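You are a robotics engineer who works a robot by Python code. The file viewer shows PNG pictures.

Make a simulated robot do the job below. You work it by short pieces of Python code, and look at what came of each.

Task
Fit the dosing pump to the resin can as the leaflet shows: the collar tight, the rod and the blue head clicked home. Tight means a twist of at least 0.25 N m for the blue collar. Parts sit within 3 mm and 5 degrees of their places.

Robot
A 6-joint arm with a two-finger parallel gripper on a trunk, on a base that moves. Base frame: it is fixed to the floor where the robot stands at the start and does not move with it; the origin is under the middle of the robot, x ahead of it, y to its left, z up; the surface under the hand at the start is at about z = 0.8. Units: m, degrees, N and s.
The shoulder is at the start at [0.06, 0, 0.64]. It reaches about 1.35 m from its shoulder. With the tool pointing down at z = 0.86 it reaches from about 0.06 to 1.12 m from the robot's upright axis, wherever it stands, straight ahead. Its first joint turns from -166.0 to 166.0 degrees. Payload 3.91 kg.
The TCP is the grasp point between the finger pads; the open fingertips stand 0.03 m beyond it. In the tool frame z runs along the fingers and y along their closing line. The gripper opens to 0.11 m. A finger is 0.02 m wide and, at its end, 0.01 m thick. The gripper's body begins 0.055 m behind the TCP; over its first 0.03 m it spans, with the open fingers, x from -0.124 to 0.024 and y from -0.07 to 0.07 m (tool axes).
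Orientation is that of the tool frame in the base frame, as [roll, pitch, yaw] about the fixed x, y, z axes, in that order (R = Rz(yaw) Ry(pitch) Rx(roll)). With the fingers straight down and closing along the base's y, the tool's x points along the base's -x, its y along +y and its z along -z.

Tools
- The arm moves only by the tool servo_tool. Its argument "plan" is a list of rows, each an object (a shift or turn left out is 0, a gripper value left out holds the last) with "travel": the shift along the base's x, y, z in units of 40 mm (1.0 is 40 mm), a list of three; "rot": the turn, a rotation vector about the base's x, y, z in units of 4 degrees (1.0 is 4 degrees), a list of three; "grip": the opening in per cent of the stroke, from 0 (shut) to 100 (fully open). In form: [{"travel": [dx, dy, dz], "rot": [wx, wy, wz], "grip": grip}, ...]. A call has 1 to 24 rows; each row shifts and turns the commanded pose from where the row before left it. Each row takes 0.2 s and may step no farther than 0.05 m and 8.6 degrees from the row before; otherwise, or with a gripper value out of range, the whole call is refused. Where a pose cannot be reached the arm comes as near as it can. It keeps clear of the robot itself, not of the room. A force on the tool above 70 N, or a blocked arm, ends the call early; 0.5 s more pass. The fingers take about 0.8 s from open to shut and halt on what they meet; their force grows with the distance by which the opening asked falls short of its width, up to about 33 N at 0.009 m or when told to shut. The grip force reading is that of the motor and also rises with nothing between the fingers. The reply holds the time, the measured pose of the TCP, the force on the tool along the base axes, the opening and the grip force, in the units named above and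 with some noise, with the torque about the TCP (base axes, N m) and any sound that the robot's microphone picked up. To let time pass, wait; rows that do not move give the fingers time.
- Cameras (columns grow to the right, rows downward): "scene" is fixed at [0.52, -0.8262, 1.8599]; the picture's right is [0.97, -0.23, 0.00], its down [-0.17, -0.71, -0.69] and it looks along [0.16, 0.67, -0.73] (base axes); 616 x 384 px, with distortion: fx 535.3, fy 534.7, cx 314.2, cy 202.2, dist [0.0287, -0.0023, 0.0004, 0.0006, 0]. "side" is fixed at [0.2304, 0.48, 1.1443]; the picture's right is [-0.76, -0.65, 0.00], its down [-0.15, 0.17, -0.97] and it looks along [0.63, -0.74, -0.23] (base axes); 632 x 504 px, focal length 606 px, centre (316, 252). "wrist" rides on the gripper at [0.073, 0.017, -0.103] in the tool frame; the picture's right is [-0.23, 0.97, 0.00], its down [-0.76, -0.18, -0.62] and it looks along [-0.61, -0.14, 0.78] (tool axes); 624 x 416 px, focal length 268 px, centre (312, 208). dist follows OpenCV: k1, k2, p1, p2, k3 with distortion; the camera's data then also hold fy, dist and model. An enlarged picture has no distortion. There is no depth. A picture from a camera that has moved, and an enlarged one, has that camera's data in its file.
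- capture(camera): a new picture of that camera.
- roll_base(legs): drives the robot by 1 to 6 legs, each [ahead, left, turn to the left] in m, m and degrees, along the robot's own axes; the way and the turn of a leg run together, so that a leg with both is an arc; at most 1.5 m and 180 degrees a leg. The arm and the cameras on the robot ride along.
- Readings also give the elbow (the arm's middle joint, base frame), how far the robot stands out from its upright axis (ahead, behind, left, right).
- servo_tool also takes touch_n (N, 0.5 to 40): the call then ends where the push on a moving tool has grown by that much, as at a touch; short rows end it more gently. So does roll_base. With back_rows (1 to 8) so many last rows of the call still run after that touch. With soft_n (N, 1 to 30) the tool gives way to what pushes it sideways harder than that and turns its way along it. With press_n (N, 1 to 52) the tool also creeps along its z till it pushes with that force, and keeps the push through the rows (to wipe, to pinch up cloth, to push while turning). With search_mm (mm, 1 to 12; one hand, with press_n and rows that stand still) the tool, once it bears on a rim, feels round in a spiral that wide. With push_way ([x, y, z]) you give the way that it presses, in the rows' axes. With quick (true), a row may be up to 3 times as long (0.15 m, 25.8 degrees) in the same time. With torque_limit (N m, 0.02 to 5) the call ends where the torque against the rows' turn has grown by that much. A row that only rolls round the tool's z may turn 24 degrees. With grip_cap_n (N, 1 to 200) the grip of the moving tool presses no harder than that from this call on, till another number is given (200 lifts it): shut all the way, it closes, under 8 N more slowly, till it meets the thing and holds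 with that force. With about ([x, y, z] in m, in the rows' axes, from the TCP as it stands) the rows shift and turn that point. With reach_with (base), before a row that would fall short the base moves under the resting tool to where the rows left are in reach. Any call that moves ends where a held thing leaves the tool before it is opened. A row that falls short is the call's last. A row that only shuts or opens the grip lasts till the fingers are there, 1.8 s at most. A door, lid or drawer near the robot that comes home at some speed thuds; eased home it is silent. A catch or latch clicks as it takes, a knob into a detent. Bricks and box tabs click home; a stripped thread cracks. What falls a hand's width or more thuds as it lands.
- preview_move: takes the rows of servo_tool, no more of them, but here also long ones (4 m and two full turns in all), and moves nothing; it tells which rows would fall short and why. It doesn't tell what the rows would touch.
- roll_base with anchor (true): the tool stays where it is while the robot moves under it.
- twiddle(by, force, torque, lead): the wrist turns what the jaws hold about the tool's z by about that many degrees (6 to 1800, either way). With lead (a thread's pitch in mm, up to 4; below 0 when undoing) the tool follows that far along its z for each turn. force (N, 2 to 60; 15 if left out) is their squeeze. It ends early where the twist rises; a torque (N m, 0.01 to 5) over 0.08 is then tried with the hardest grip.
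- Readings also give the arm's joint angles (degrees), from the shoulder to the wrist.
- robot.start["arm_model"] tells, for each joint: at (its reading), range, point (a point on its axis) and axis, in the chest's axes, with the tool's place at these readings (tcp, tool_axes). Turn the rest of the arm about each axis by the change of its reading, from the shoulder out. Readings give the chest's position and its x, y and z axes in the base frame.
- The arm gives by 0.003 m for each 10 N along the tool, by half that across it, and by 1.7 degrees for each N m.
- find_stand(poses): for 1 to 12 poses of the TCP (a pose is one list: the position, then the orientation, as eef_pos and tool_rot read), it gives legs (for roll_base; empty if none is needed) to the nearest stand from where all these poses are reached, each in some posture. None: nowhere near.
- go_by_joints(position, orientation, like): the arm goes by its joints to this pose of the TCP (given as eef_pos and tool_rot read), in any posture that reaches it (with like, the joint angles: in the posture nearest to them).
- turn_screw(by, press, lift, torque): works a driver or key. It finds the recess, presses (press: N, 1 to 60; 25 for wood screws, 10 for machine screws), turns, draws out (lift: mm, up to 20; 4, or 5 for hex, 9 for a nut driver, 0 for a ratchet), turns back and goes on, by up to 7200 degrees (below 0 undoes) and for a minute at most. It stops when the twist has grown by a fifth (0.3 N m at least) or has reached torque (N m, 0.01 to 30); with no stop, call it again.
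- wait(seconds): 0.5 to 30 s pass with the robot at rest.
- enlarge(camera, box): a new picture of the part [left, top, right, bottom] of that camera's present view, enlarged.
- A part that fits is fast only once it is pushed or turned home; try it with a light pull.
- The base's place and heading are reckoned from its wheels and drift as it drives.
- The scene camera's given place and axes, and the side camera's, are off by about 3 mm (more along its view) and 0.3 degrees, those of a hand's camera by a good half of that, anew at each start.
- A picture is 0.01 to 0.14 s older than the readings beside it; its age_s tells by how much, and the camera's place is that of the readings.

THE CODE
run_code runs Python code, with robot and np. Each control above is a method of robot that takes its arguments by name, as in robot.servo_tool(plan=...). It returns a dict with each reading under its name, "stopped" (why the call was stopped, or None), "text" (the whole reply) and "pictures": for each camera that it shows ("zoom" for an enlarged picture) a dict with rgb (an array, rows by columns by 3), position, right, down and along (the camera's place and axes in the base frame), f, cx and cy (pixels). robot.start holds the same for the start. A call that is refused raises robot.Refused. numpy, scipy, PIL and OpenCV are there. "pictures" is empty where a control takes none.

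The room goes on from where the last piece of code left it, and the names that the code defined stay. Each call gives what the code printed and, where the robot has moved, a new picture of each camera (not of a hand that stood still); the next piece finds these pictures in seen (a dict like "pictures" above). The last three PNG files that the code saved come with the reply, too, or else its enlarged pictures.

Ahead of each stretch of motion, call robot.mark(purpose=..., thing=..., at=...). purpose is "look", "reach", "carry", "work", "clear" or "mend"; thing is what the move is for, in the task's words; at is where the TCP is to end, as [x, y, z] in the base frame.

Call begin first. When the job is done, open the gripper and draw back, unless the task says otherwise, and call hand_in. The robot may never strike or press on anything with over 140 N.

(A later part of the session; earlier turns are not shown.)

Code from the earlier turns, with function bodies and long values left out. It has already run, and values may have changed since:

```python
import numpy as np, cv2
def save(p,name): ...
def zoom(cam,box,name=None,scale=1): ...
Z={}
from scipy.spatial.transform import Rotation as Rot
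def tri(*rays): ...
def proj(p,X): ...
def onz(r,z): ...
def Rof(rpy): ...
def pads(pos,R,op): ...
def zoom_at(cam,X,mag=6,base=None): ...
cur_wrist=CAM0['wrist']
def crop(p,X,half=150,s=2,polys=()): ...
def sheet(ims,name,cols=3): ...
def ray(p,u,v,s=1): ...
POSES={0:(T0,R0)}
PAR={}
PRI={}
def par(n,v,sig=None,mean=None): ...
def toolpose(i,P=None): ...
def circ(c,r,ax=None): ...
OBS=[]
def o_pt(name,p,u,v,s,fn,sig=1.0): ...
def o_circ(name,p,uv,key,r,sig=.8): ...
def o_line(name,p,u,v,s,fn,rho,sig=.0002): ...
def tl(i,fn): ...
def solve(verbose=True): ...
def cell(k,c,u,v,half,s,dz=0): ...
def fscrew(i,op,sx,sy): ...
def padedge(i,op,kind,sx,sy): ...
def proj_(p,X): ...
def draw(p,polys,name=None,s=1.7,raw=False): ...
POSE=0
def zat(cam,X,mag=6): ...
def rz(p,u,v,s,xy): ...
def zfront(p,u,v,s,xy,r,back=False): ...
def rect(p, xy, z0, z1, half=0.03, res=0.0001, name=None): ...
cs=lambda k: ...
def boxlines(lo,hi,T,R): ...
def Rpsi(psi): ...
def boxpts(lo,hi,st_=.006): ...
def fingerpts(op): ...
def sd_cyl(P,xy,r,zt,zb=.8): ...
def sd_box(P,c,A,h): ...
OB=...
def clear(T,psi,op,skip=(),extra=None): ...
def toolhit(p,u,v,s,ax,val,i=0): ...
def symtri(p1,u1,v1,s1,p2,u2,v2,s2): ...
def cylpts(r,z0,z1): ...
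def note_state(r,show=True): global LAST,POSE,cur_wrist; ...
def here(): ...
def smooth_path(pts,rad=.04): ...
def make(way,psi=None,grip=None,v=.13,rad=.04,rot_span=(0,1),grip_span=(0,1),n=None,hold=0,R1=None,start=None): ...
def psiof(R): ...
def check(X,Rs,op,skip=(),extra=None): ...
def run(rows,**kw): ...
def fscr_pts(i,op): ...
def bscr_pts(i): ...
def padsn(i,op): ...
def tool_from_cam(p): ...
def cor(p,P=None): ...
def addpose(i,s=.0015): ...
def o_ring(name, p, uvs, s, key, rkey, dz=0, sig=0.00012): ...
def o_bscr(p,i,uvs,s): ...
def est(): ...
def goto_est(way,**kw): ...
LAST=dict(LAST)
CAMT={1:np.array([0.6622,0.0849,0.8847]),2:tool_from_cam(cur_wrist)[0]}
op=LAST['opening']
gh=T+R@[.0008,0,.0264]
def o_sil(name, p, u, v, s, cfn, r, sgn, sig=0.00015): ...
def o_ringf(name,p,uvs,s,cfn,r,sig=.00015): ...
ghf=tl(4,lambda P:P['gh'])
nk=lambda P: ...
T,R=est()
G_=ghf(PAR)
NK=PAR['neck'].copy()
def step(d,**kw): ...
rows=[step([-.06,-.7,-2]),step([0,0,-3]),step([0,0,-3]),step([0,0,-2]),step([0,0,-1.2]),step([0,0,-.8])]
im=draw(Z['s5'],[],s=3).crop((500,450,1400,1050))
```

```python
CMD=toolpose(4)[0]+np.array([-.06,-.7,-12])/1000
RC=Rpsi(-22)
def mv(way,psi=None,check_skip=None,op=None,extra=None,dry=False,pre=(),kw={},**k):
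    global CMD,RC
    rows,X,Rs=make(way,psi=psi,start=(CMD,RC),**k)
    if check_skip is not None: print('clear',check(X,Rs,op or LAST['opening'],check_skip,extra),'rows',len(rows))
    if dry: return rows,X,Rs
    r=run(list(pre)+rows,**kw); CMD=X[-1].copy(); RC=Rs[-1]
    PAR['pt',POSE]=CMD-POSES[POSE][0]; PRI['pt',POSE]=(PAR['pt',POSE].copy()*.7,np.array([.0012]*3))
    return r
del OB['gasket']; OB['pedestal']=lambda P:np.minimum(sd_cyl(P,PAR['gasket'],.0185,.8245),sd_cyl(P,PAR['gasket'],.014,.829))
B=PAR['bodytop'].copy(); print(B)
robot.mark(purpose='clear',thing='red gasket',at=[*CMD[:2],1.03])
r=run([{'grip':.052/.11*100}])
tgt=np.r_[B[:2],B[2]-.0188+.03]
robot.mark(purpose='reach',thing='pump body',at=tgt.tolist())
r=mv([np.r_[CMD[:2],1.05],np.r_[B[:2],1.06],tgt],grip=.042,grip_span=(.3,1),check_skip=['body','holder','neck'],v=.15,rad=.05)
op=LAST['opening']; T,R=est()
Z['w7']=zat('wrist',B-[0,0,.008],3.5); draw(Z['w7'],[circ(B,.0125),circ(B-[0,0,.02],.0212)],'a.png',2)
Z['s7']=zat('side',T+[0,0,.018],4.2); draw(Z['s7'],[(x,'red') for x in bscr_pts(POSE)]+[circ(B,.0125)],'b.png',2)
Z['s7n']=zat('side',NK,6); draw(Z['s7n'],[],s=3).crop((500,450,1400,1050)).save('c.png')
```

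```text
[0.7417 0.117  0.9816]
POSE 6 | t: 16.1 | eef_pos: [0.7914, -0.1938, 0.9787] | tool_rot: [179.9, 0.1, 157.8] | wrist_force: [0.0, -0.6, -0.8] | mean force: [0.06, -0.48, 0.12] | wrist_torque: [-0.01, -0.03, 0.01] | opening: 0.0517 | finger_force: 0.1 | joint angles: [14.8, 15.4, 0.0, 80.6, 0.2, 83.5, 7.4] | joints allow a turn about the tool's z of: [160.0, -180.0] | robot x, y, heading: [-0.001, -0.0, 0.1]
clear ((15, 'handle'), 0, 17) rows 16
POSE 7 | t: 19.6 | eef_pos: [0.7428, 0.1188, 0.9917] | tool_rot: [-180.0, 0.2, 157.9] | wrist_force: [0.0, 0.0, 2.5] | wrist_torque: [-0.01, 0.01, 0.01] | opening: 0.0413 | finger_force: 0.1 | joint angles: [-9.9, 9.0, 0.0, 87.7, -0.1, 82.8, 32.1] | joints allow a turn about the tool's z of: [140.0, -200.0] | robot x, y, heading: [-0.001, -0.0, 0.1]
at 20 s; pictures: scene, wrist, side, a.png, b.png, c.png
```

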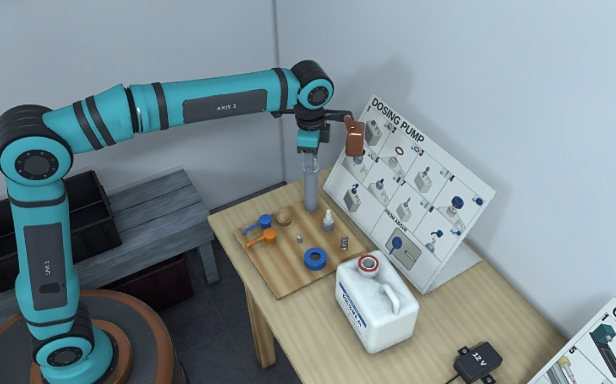

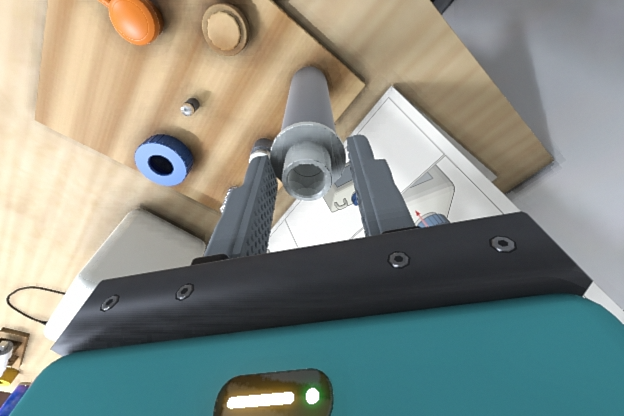

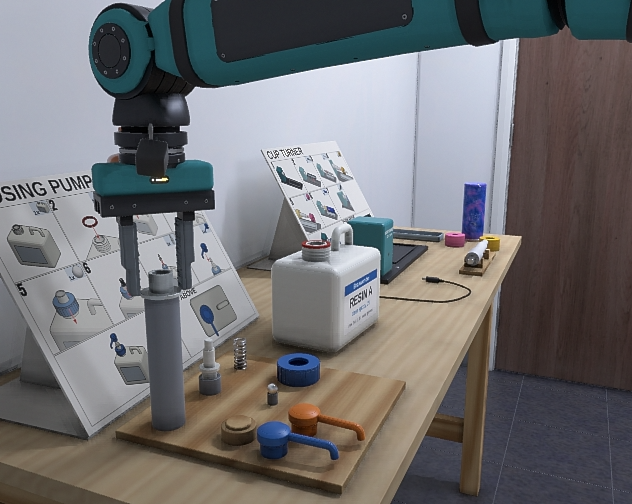

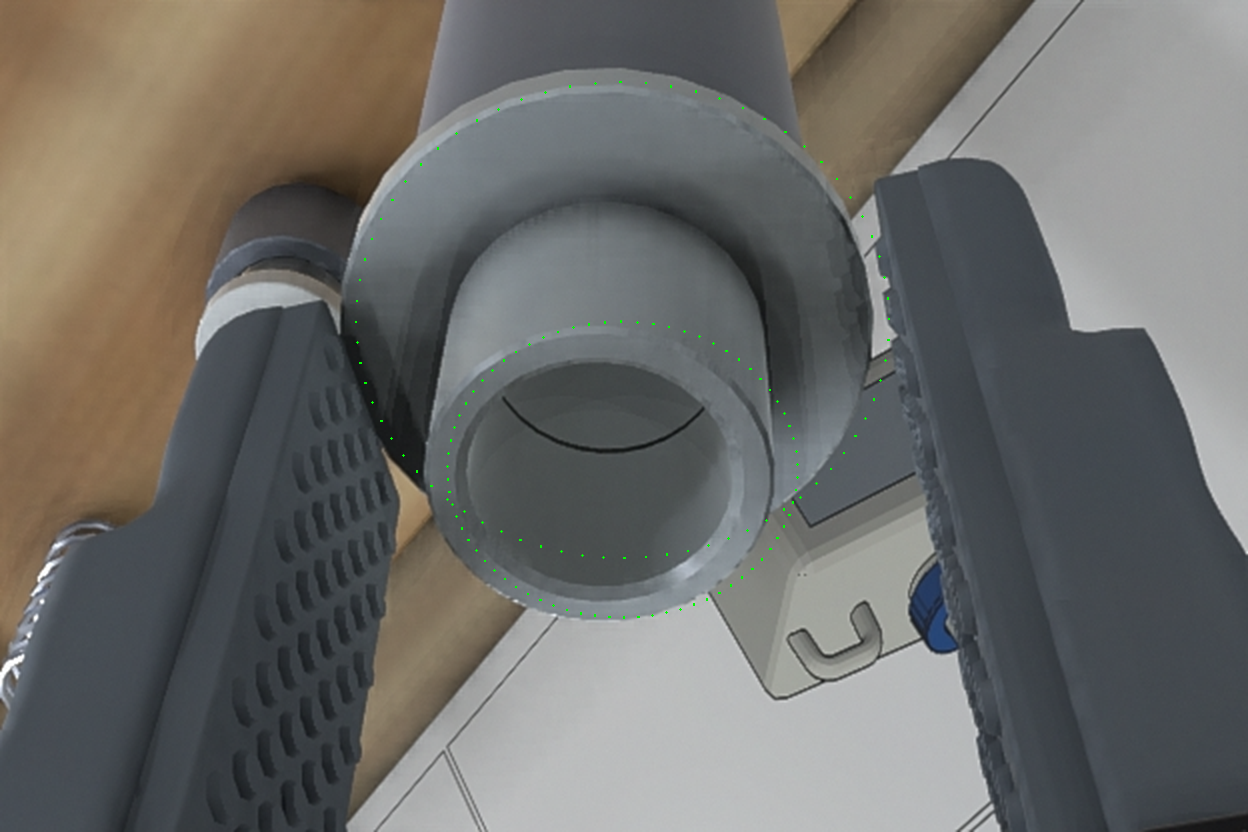

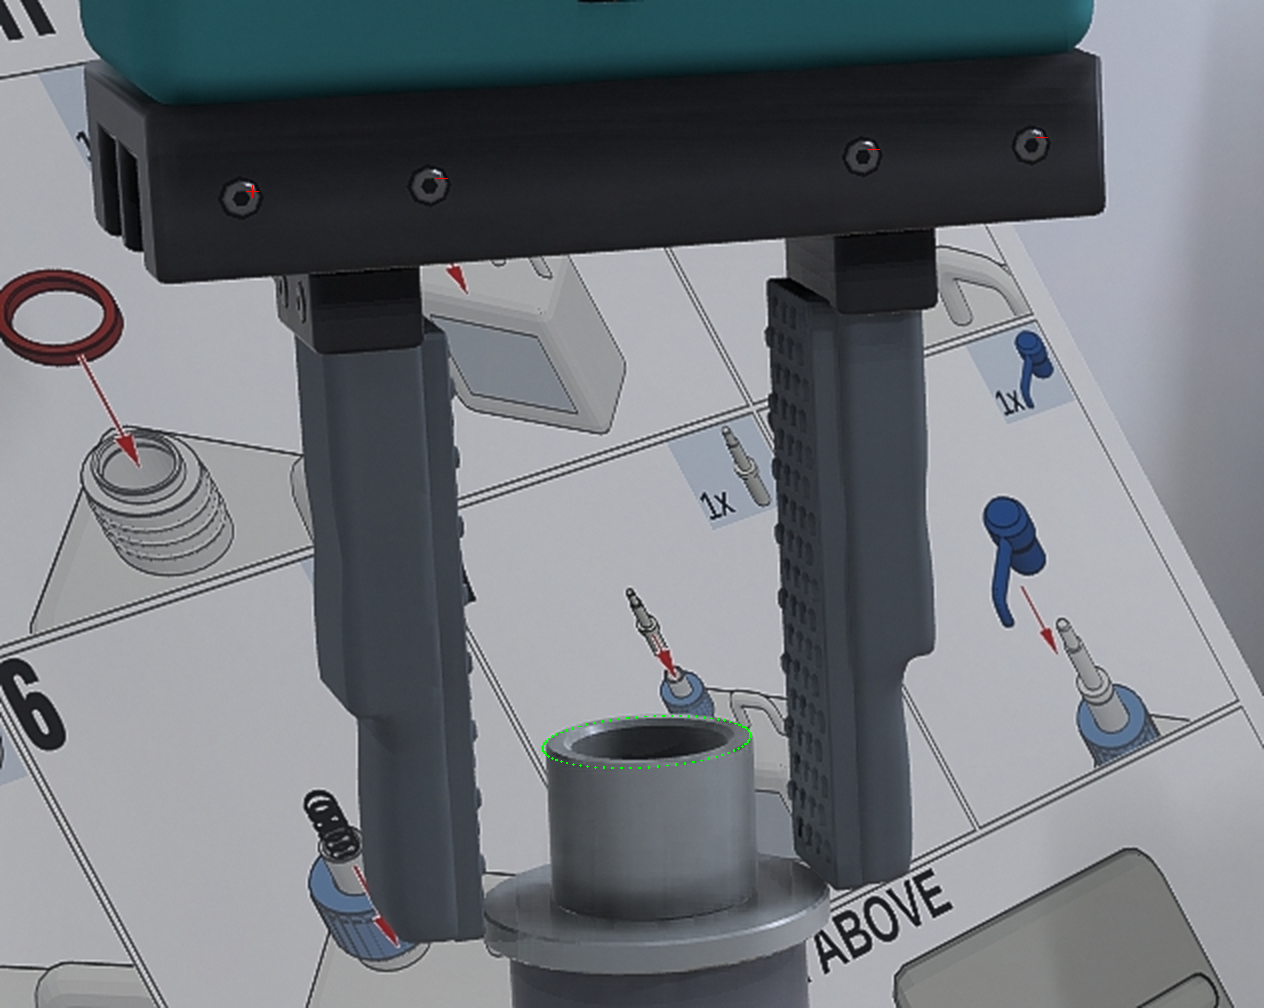

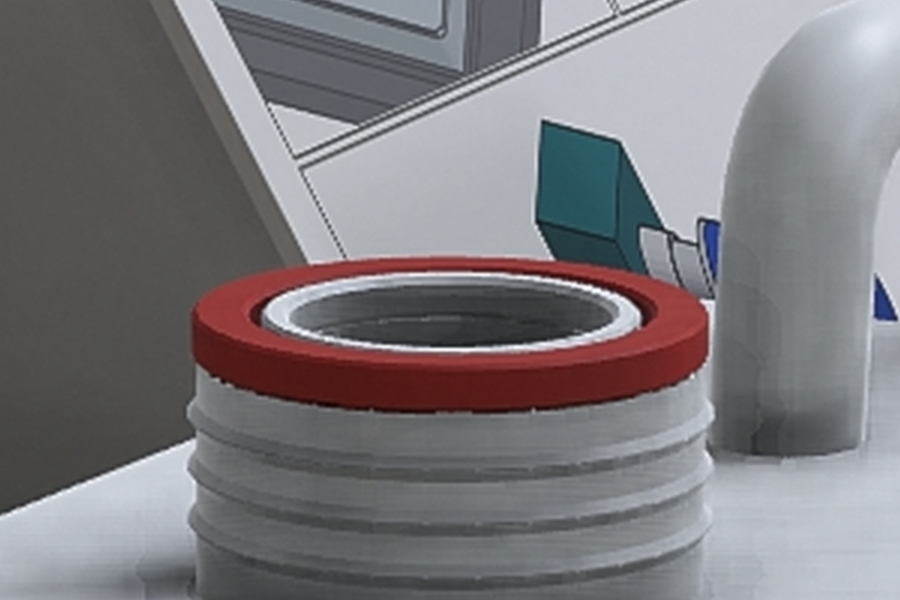

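```python
def prune():
    # drop pose parameters that no observation uses, to keep the fit small
    for k in [k for k in PAR if isinstance(k,tuple) and k[0] in('pt','pr') and k[1] not in USED and k[1]!=POSE]:
        FIX[k]=PAR.pop(k); PRI.pop(k,None)
FIX={}; USED={0,1,2,4,7}
def toolpose(i,P=None):
    P=P or PAR; T,R=POSES[i]; g=lambda k:P[k] if k in P else FIX[k]
    return T+g(('pt',i)), Rot.from_rotvec(g(('pr',i))).as_matrix()@R
prune()
o_bscr(Z['s7'],7,[(241,198),(429,186),(863,157),(1032,146)],2)
par('tube_r',.0125,.0002)
o_ringf('b7',Z['w7'],[(426,472),(773,470),(600,620),(600,328)],2,lambda P:P['bodytop']-[0,0,.0003],'tube_r',sig=.0002)
solve(False); T,R=est(); B=PAR['bodytop'].copy(); print(T,T-CMD,'body in tool',R.T@(B-T)*1000,PAR['tube_r'],B)
```

```text
bad: []
cost 19.630238640260053 136
[0.7424 0.1181 0.992 ] [ 0.0007  0.0011 -0.0008] body in tool [ 0.3671 -1.4817 10.3525] [0.0124] [0.7415 0.1169 0.9816]
at 20 s; pictures: none, as the robot has not moved
```

```python
CMD=T.copy(); d=np.r_[B[:2]-T[:2],.0008]*1000
robot.mark(purpose='reach',thing='pump body',at=(CMD+d/1000).tolist())
r=run([step(d,grip=.032/.11*100),{'grip':0}],grip_cap_n=25); CMD=CMD+d/1000
if .021<LAST['opening']<.027:
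    NK=PAR['neck'].copy(); del OB['body']
    robot.mark(purpose='carry',thing='pump body',at=[*NK[:2],CMD[2]-.003])
    r=mv([CMD+[0,0,.19],np.r_[NK[:2],CMD[2]+.185],np.r_[NK[:2],CMD[2]+.157]],rad=.03,v=.13,check_skip=['holder'])
    T,R=est()
    Z['s9']=zat('side',T-[0,0,.105],2.8); draw(Z['s9'],[np.array([T,T-[0,0,.22]])],'a.png',2)
    Z['c9']=zat('scene',T-[0,0,.12],4); draw(Z['c9'],[np.array([T,T-[0,0,.22]])],'b.png',2)
    Z['w9']=zat('wrist',T-[0,0,.045],3); draw(Z['w9'],[],'c.png',2)
```

```text
POSE 8 | t: 21.5 | eef_pos: [0.7415, 0.1172, 0.9916] | tool_rot: [179.9, 0.2, 157.9] | wrist_force: [-0.1, 1.4, 0.7] | wrist_torque: [0.1, -0.01, 0.0] | opening: 0.0235 | finger_force: 23.1 | joint angles: [-9.8, 9.0, 0.0, 87.7, 0.0, 82.9, 31.9] | joints allow a turn about the tool's z of: [140.0, -200.0] | robot x, y, heading: [-0.001, -0.0, 0.1]
clear ((70, 'leaf'), 0, 23) rows 22
POSE 9 | t: 26.9 | eef_pos: [0.7909, -0.195, 1.148] | tool_rot: [180.0, 0.2, 157.9] | wrist_force: [0.2, 0.6, 0.0] | wrist_torque: [-0.05, 0.01, 0.01] | opening: 0.0235 | finger_force: 23.0 | joint angles: [14.9, 18.0, 0.0, 59.0, 0.0, 102.6, 7.2] | joints allow a turn about the tool's z of: [150.0, -160.0] | robot x, y, heading: [-0.001, -0.0, 0.1]
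at 27 s; pictures: scene, wrist, side, a.png, b.png, c.png
```

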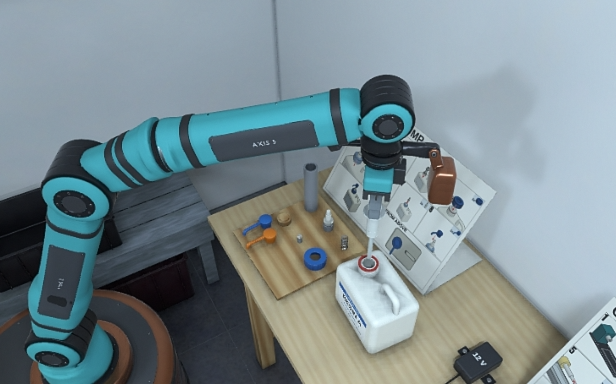

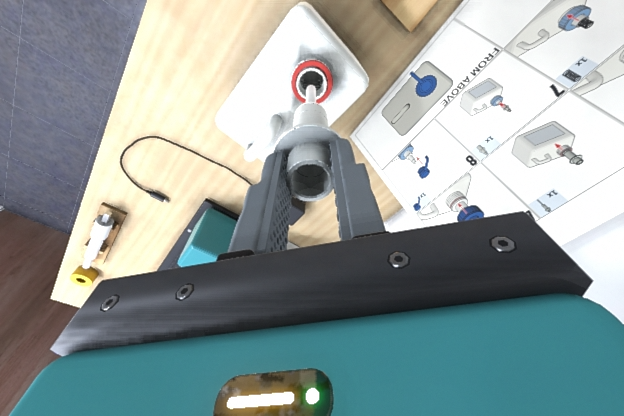

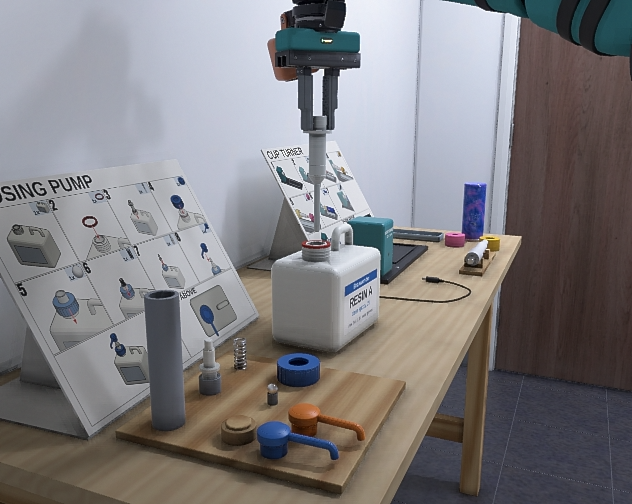

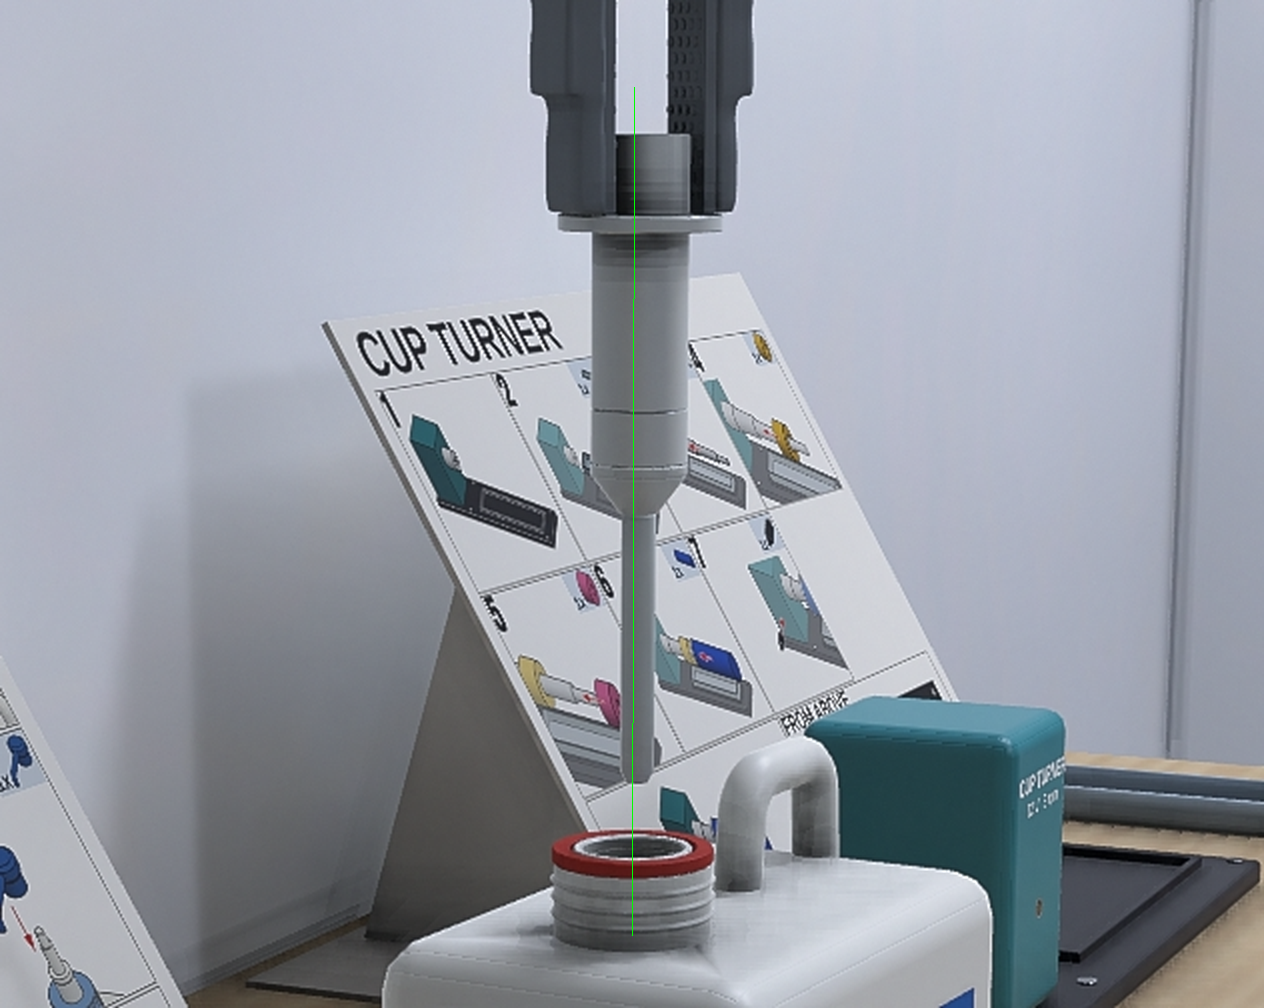

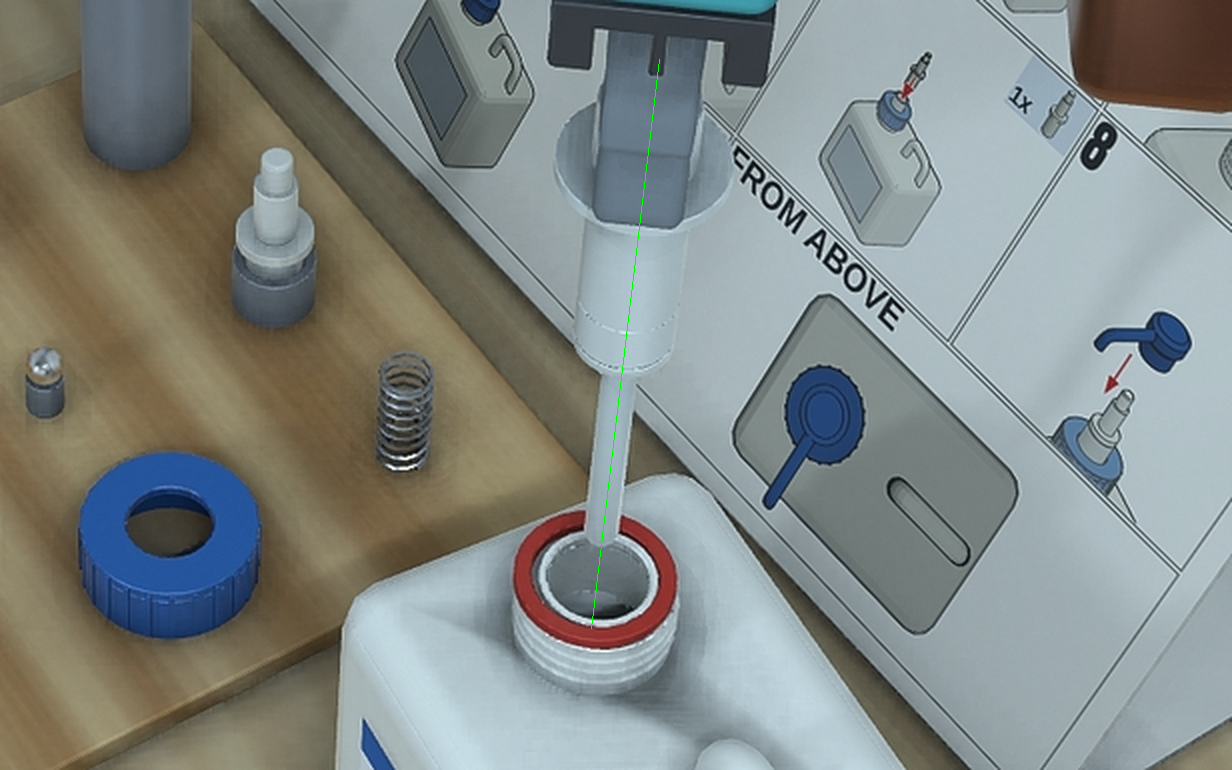

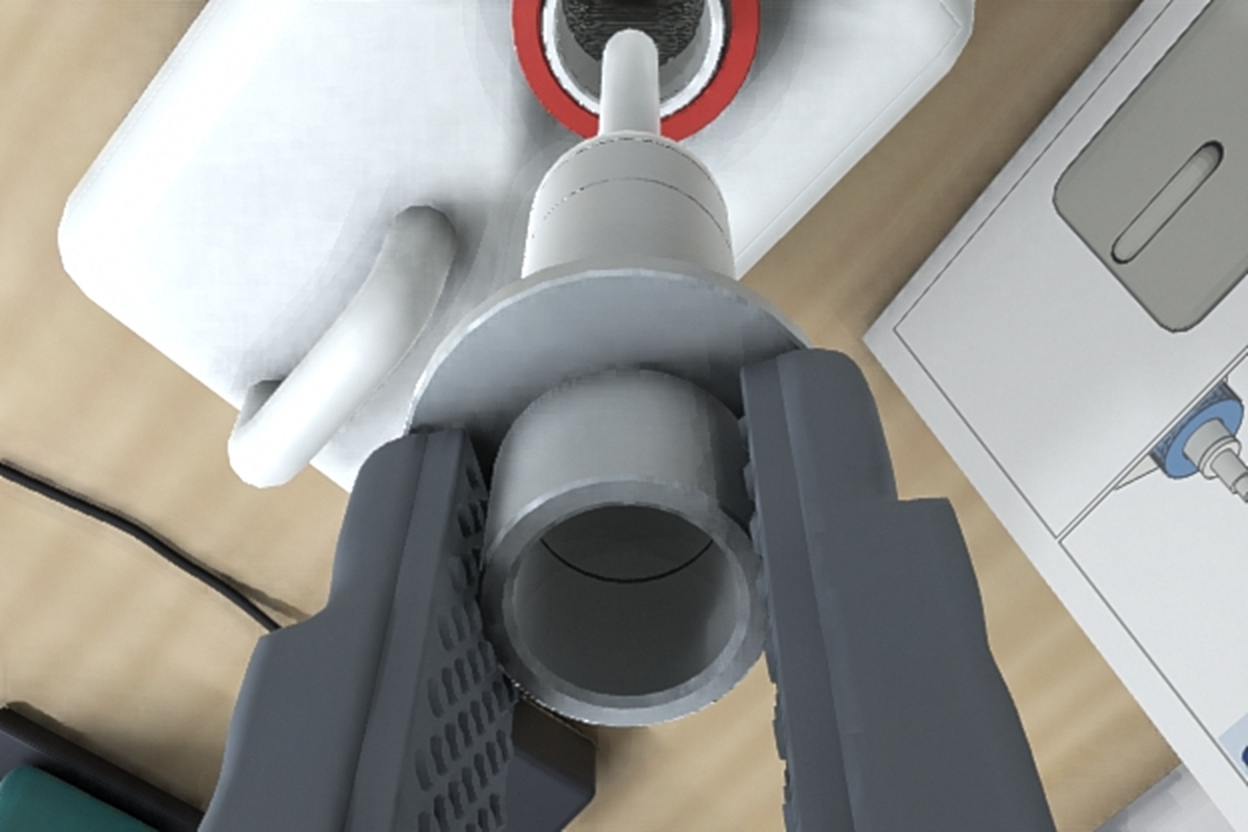

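```python
def plane(p,a,b,s):
    o,d1=ray(cor(p),*a,s); _,d2=ray(cor(p),*b,s); n=np.cross(d1,d2); return o,n/np.linalg.norm(n)
def axis_at(planes,z):
    A=np.array([n[:2] for o,n in planes]); b=np.array([n@o-n[2]*z for o,n in planes]); return np.linalg.lstsq(A,b,rcond=None)[0]
pl=[plane(Z['s9'],(640.5,222),(637,760),2),plane(Z['c9'],(644,165),(603.5,520),2)]
for z in(1.115,1.05,.975): print(z,(axis_at(pl,z)-NK[:2])*1000)
for v in(134,214,232,411,467,515,781): print(v,rz(Z['s9'],639,v,2,NK))
print(rz(Z['s9'],591,440,2,NK),rz(Z['s9'],688,440,2,NK),T)
```

```text
1.115 [-1.0689 -0.9995]
1.05 [-0.8121 -0.9553]
0.975 [-0.5158 -0.9044]
134 [0.001  1.1383]
214 [0.0011 1.1184]
232 [0.0011 1.1139]
411 [0.0012 1.0687]
467 [0.0013 1.0544]
515 [0.0013 1.042 ]
781 [0.0015 0.9718]
[-0.0111  1.0613] [0.0139 1.0613] [ 0.7919 -0.1945  1.1498]
at 27 s; pictures: none, as the robot has not moved
```

```python
CMD=CMD+np.array([-.001,-.001,0]); c0=CMD.copy()
rows1,X,Rs=make([np.r_[NK[:2],CMD[2]-.02],np.r_[NK[:2],CMD[2]-.09]],start=(CMD,RC),v=.1)
r=run(rows1); CMD=X[-1].copy()
rows=[step([0,0,-5])]*12+[step([0,0,-3]),step([0,0,-2]),step([0,0,-2]),step([0,0,-1.5]),step([0,0,-1]),step([0,0,-1]),step([0,0,-1])]
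r=run(rows,touch_n=4)
Z['s11']=zat('side',NK+[0,0,.01],6); draw(Z['s11'],[],'a.png',2)
Z['w11']=zat('wrist',NK+[0,0,.01],3.5); draw(Z['w11'],[],'b.png',2)
```

```text
POSE 10 | t: 28.7 | eef_pos: [0.7932, -0.1918, 1.0597] | tool_rot: [180.0, 0.2, 157.9] | wrist_force: [-0.1, 0.0, -0.7] | wrist_torque: [-0.03, 0.0, -0.02] | opening: 0.0235 | finger_force: 22.1 | joint angles: [14.8, 15.9, 0.0, 71.4, 0.0, 92.2, 7.4] | joints allow a turn about the tool's z of: [160.0, -180.0] | robot x, y, heading: [-0.001, -0.0, 0.1]
POSE 11 | t: 30.1 | eef_pos: [0.792, -0.1921, 1.0493] | tool_rot: [-179.9, 0.2, 158.0] | wrist_force: [0.2, -1.0, 0.0] | wrist_torque: [-0.09, 0.06, -0.02] | opening: 0.0235 | finger_force: 22.4 | joint angles: [14.7, 15.8, 0.0, 72.7, -0.1, 91.1, 7.4] | joints allow a turn about the tool's z of: [160.0, -180.0] | robot x, y, heading: [-0.001, -0.0, 0.1] | stopped in row 4: the force on the tool changed by as much as was asked; the commanded pose now lies on the row's line, as far along as the tool got
at 30 s; pictures: scene, wrist, side, a.png, b.png
```

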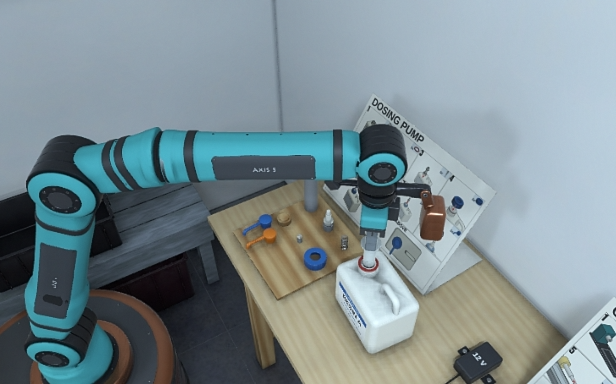

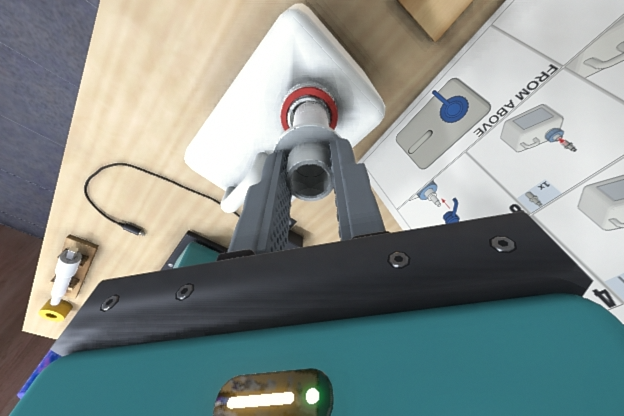

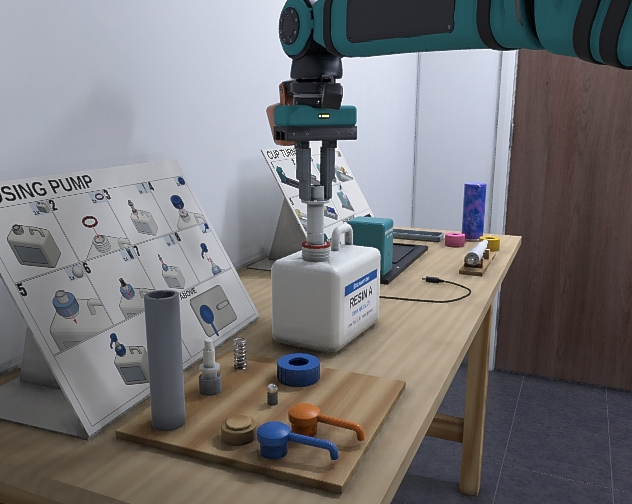

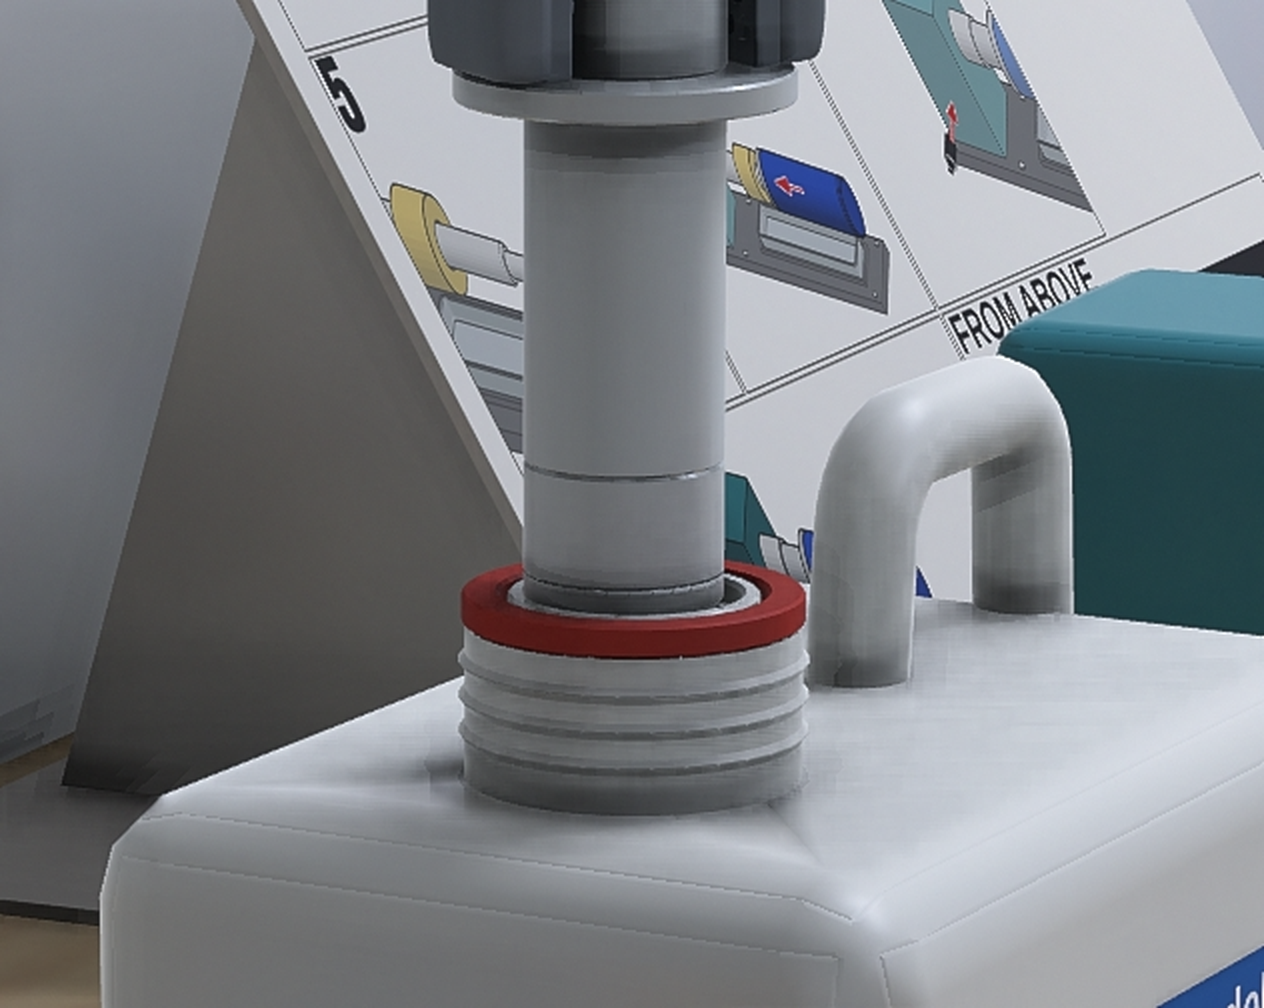

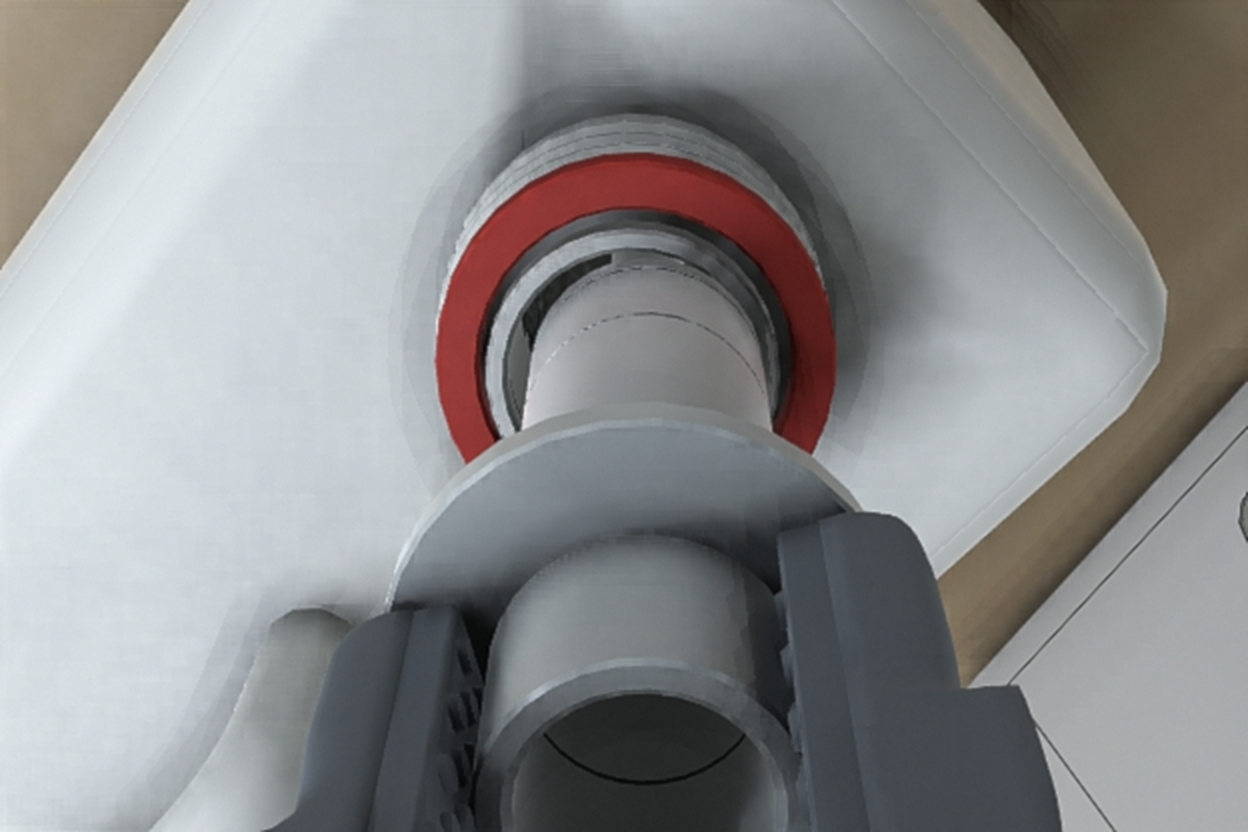

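```python
Z['c11']=zat('scene',NK+[0,0,.02],6); draw(Z['c11'],[np.array([NK+[0,0,.07],NK]),circ(NK+[0,0,.016],.0125),(circ(NK,.0157),'red')],s=4).crop((832,370,1632,1170)).resize((1200,1200)).save('a.png')
```

```text
at 30 s; pictures: a.png
```

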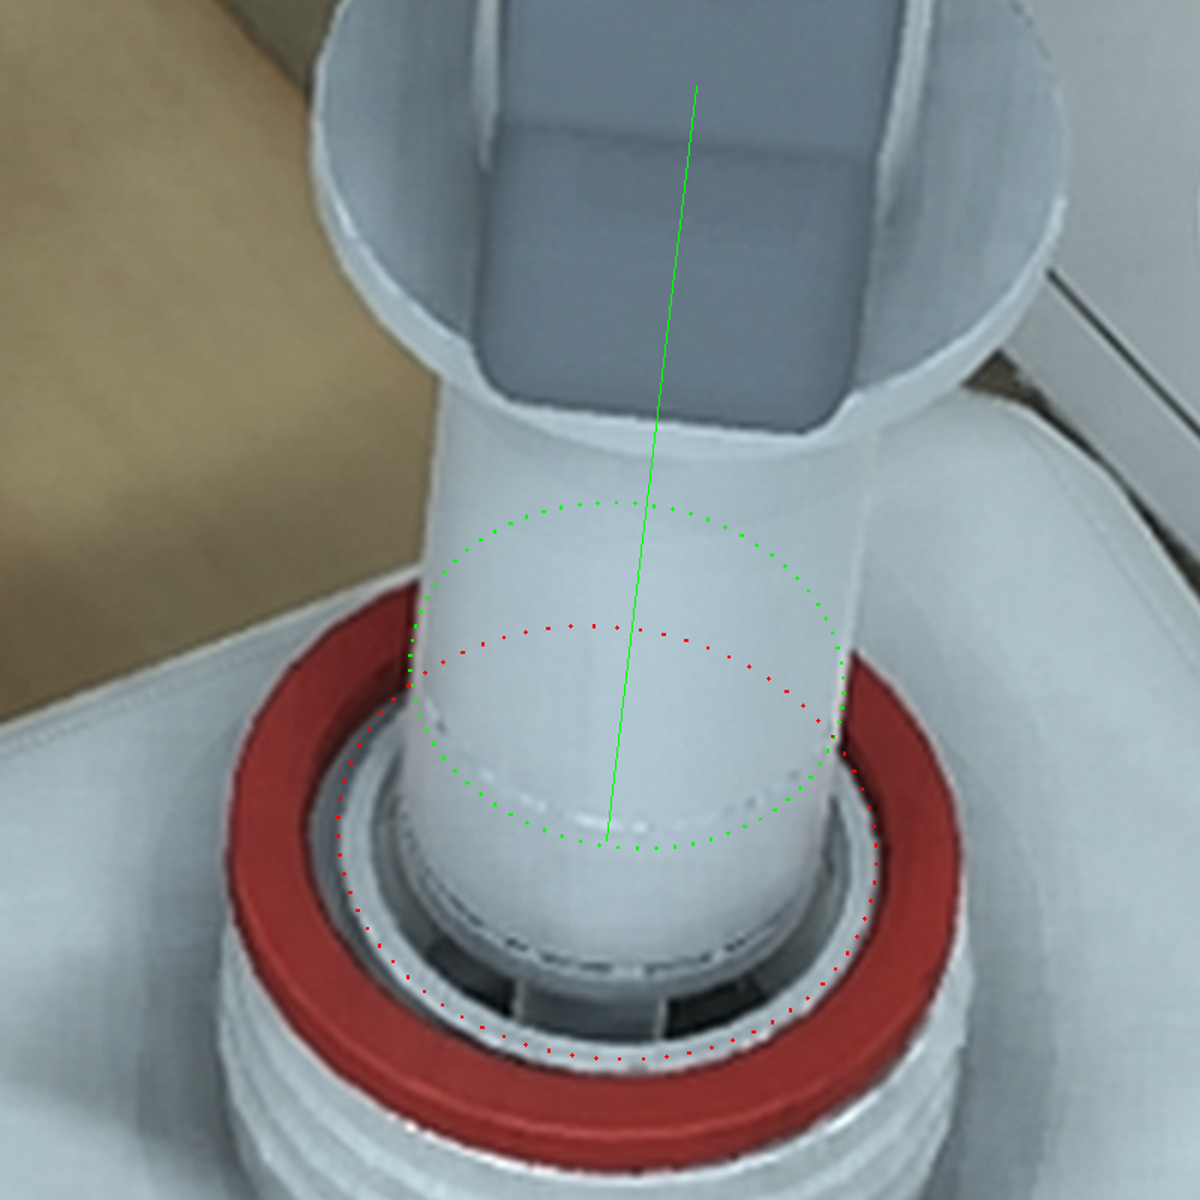

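```python
rows=[step([-.5,-1.1,0]),step([0,0,-2])]+[step([0,0,-5])]*10+[step([0,0,-3]),step([0,0,-2]),step([0,0,-2]),step([0,0,-1.5]),step([0,0,-1]),step([0,0,-1]),step([0,0,-1])]
r=run(rows,touch_n=5)
Z['s12']=zat('side',NK+[0,0,.03],4.5); draw(Z['s12'],[],'a.png',2)
```

```text
POSE 12 | t: 34.6 | eef_pos: [0.7923, -0.1938, 0.9877] | tool_rot: [180.0, 0.0, 157.9] | wrist_force: [0.1, 1.4, 1.7] | wrist_torque: [0.03, 0.04, -0.03] | opening: 0.0235 | finger_force: 22.6 | joint angles: [14.9, 15.4, 0.0, 79.6, 0.1, 84.6, 7.2] | joints allow a turn about the tool's z of: [160.0, -180.0] | robot x, y, heading: [-0.001, -0.0, 0.1] | stopped in row 19: the force on the tool changed by as much as was asked; the commanded pose now lies on the row's line, as far along as the tool got
at 35 s; pictures: scene, wrist, side, a.png
```

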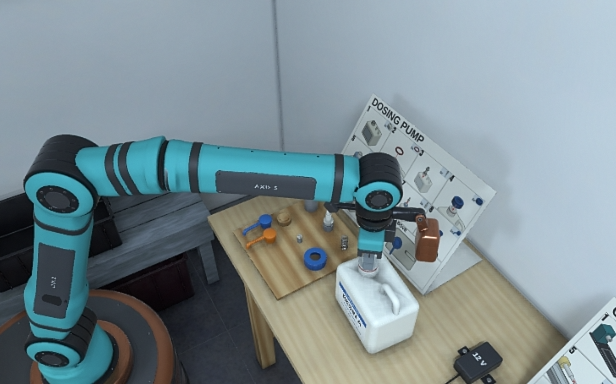

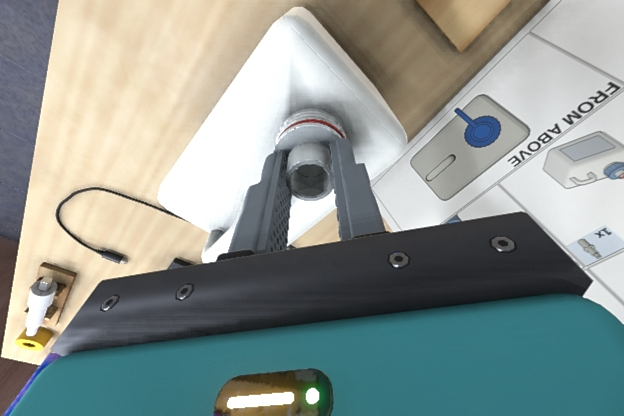

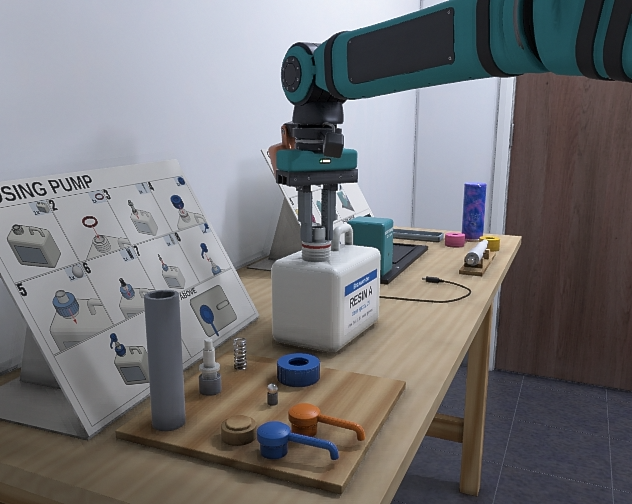

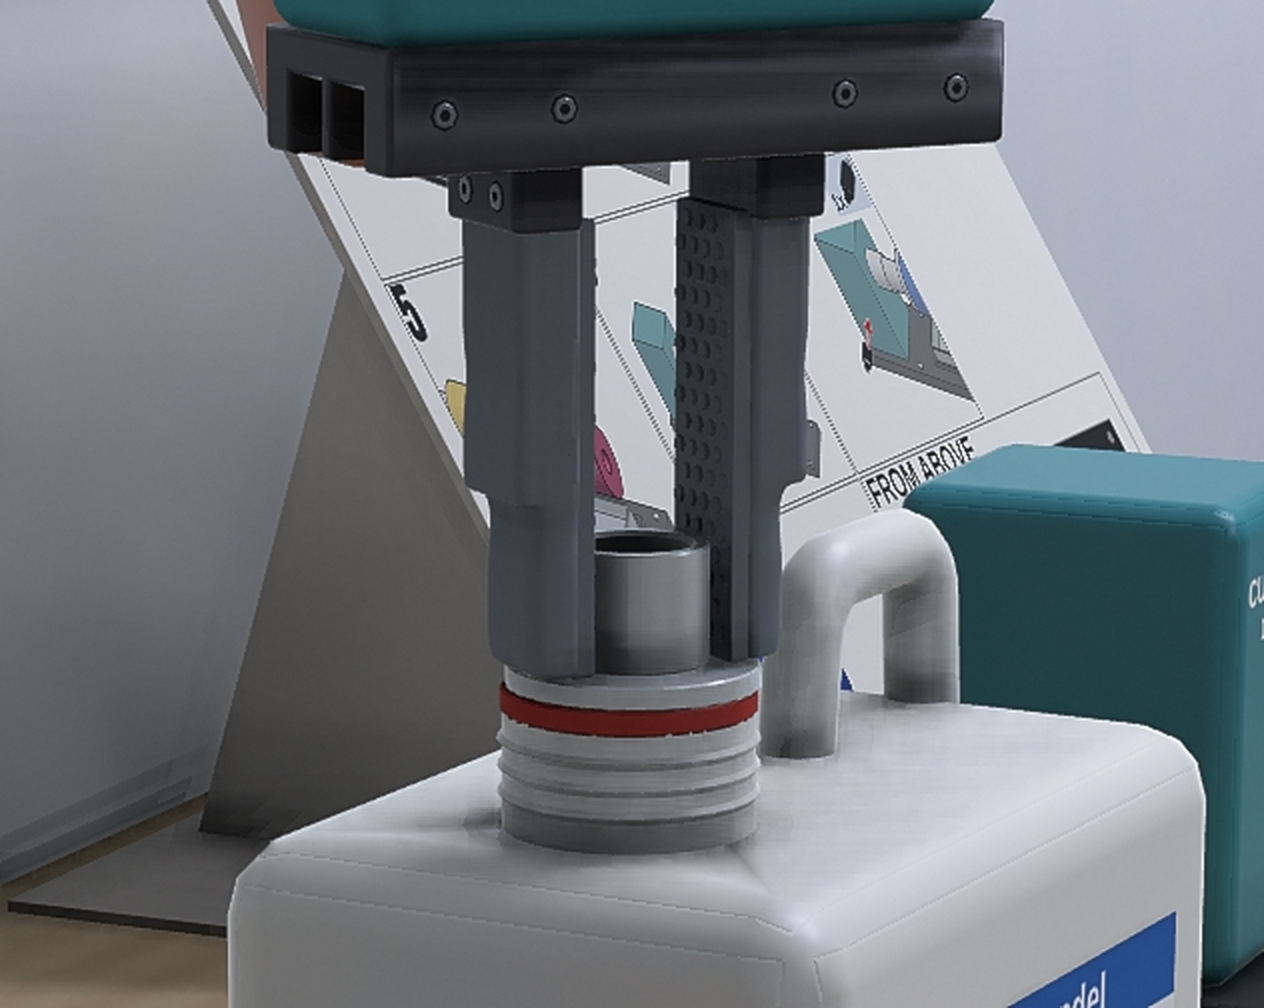

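```python
USED|={12}; prune()
o_bscr(Z['s12'],12,[(445,115),(565,108),(845,93),(956,87)],2)
solve(False); T,R=est(); print(T,T-POSES[POSE][0]); CMD=T.copy()
C=PAR['collar'].copy(); NK=PAR['neck'].copy(); print(C,NK)
OB['pump']=lambda P:np.minimum(sd_cyl(P,NK,.0125,.9795),sd_cyl(P,NK,.022,.959))
tgt=np.r_[C[:2],C[2]-.0165+.03]
way=[np.r_[CMD[:2],1.035],np.r_[C[:2],1.035],tgt]
rows,X,Rs=mv(way,psi=-8,grip=.072,rot_span=(.1,.6),grip_span=(.1,1),check_skip=['collar','pump','neck'],op=.072,dry=True)
print([clear(x,psiof(R),.036,['collar']) for x,R in zip(X,Rs)])
robot.mark(purpose='clear',thing='pump body',at=[*CMD[:2],1.03])
r=run([{'grip':.036/.11*100}])
robot.mark(purpose='reach',thing='blue collar',at=tgt.tolist())
r=mv(way,psi=-8,grip=.072,rot_span=(.1,.6),grip_span=(.12,1),v=.14,rad=.035)
T,R=est()
Z['w14']=zat('wrist',C,2.5); draw(Z['w14'],[circ(C,.0133),circ(C,.027)],'a.png',2)
Z['s14']=zat('side',T+[0,0,.018],4.2); draw(Z['s14'],[(x,'red') for x in bscr_pts(POSE)]+[circ(C,.0133)],'b.png',2)
```

```text
bad: []
cost 20.4397406460253 144
[ 0.7913 -0.1949  0.9887] [-0.001  -0.0011  0.001 ]
[ 0.7091 -0.0611  0.8332] [ 0.792  -0.1944  0.9537]
clear ((15, 'handle'), 0, 17) rows 16
[(0, 'pump'), (4, 'pump'), (6, 'pump'), (19, 'pump'), (28, 'pump'), (44, 'pump'), (69, 'pump'), (86, 'can'), (86, 'can'), (75, 'can'), (66, 'can'), (44, 'can'), (27, 'can'), (26, 'can'), (26, 'can'), (26, 'can'), (26, 'can')]
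POSE 13 | t: 35.1 | eef_pos: [0.7925, -0.1936, 0.9875] | tool_rot: [180.0, -0.1, 157.8] | wrist_force: [-0.4, -0.1, 0.6] | mean force: [-0.19, 0.79, 1.27] | wrist_torque: [-0.01, 0.03, -0.04] | opening: 0.0358 | finger_force: 0.0 | joint angles: [14.9, 15.5, 0.0, 79.6, 0.1, 84.7, 7.3] | joints allow a turn about the tool's z of: [160.0, -180.0] | robot x, y, heading: [-0.001, -0.0, 0.1]
POSE 14 | t: 39.3 | eef_pos: [0.7096, -0.0607, 0.845] | tool_rot: [179.8, 0.2, 172.0] | wrist_force: [-0.1, 0.1, 1.2] | wrist_torque: [0.02, -0.01, 0.03] | opening: 0.0717 | finger_force: 0.0 | joint angles: [5.4, 7.7, 0.0, 104.9, 0.2, 67.0, 2.6] | joints allow a turn about the tool's z of: [170.0, -170.0] | robot x, y, heading: [-0.001, -0.0, 0.1]
at 39 s; pictures: scene, wrist, side, a.png, b.png
```

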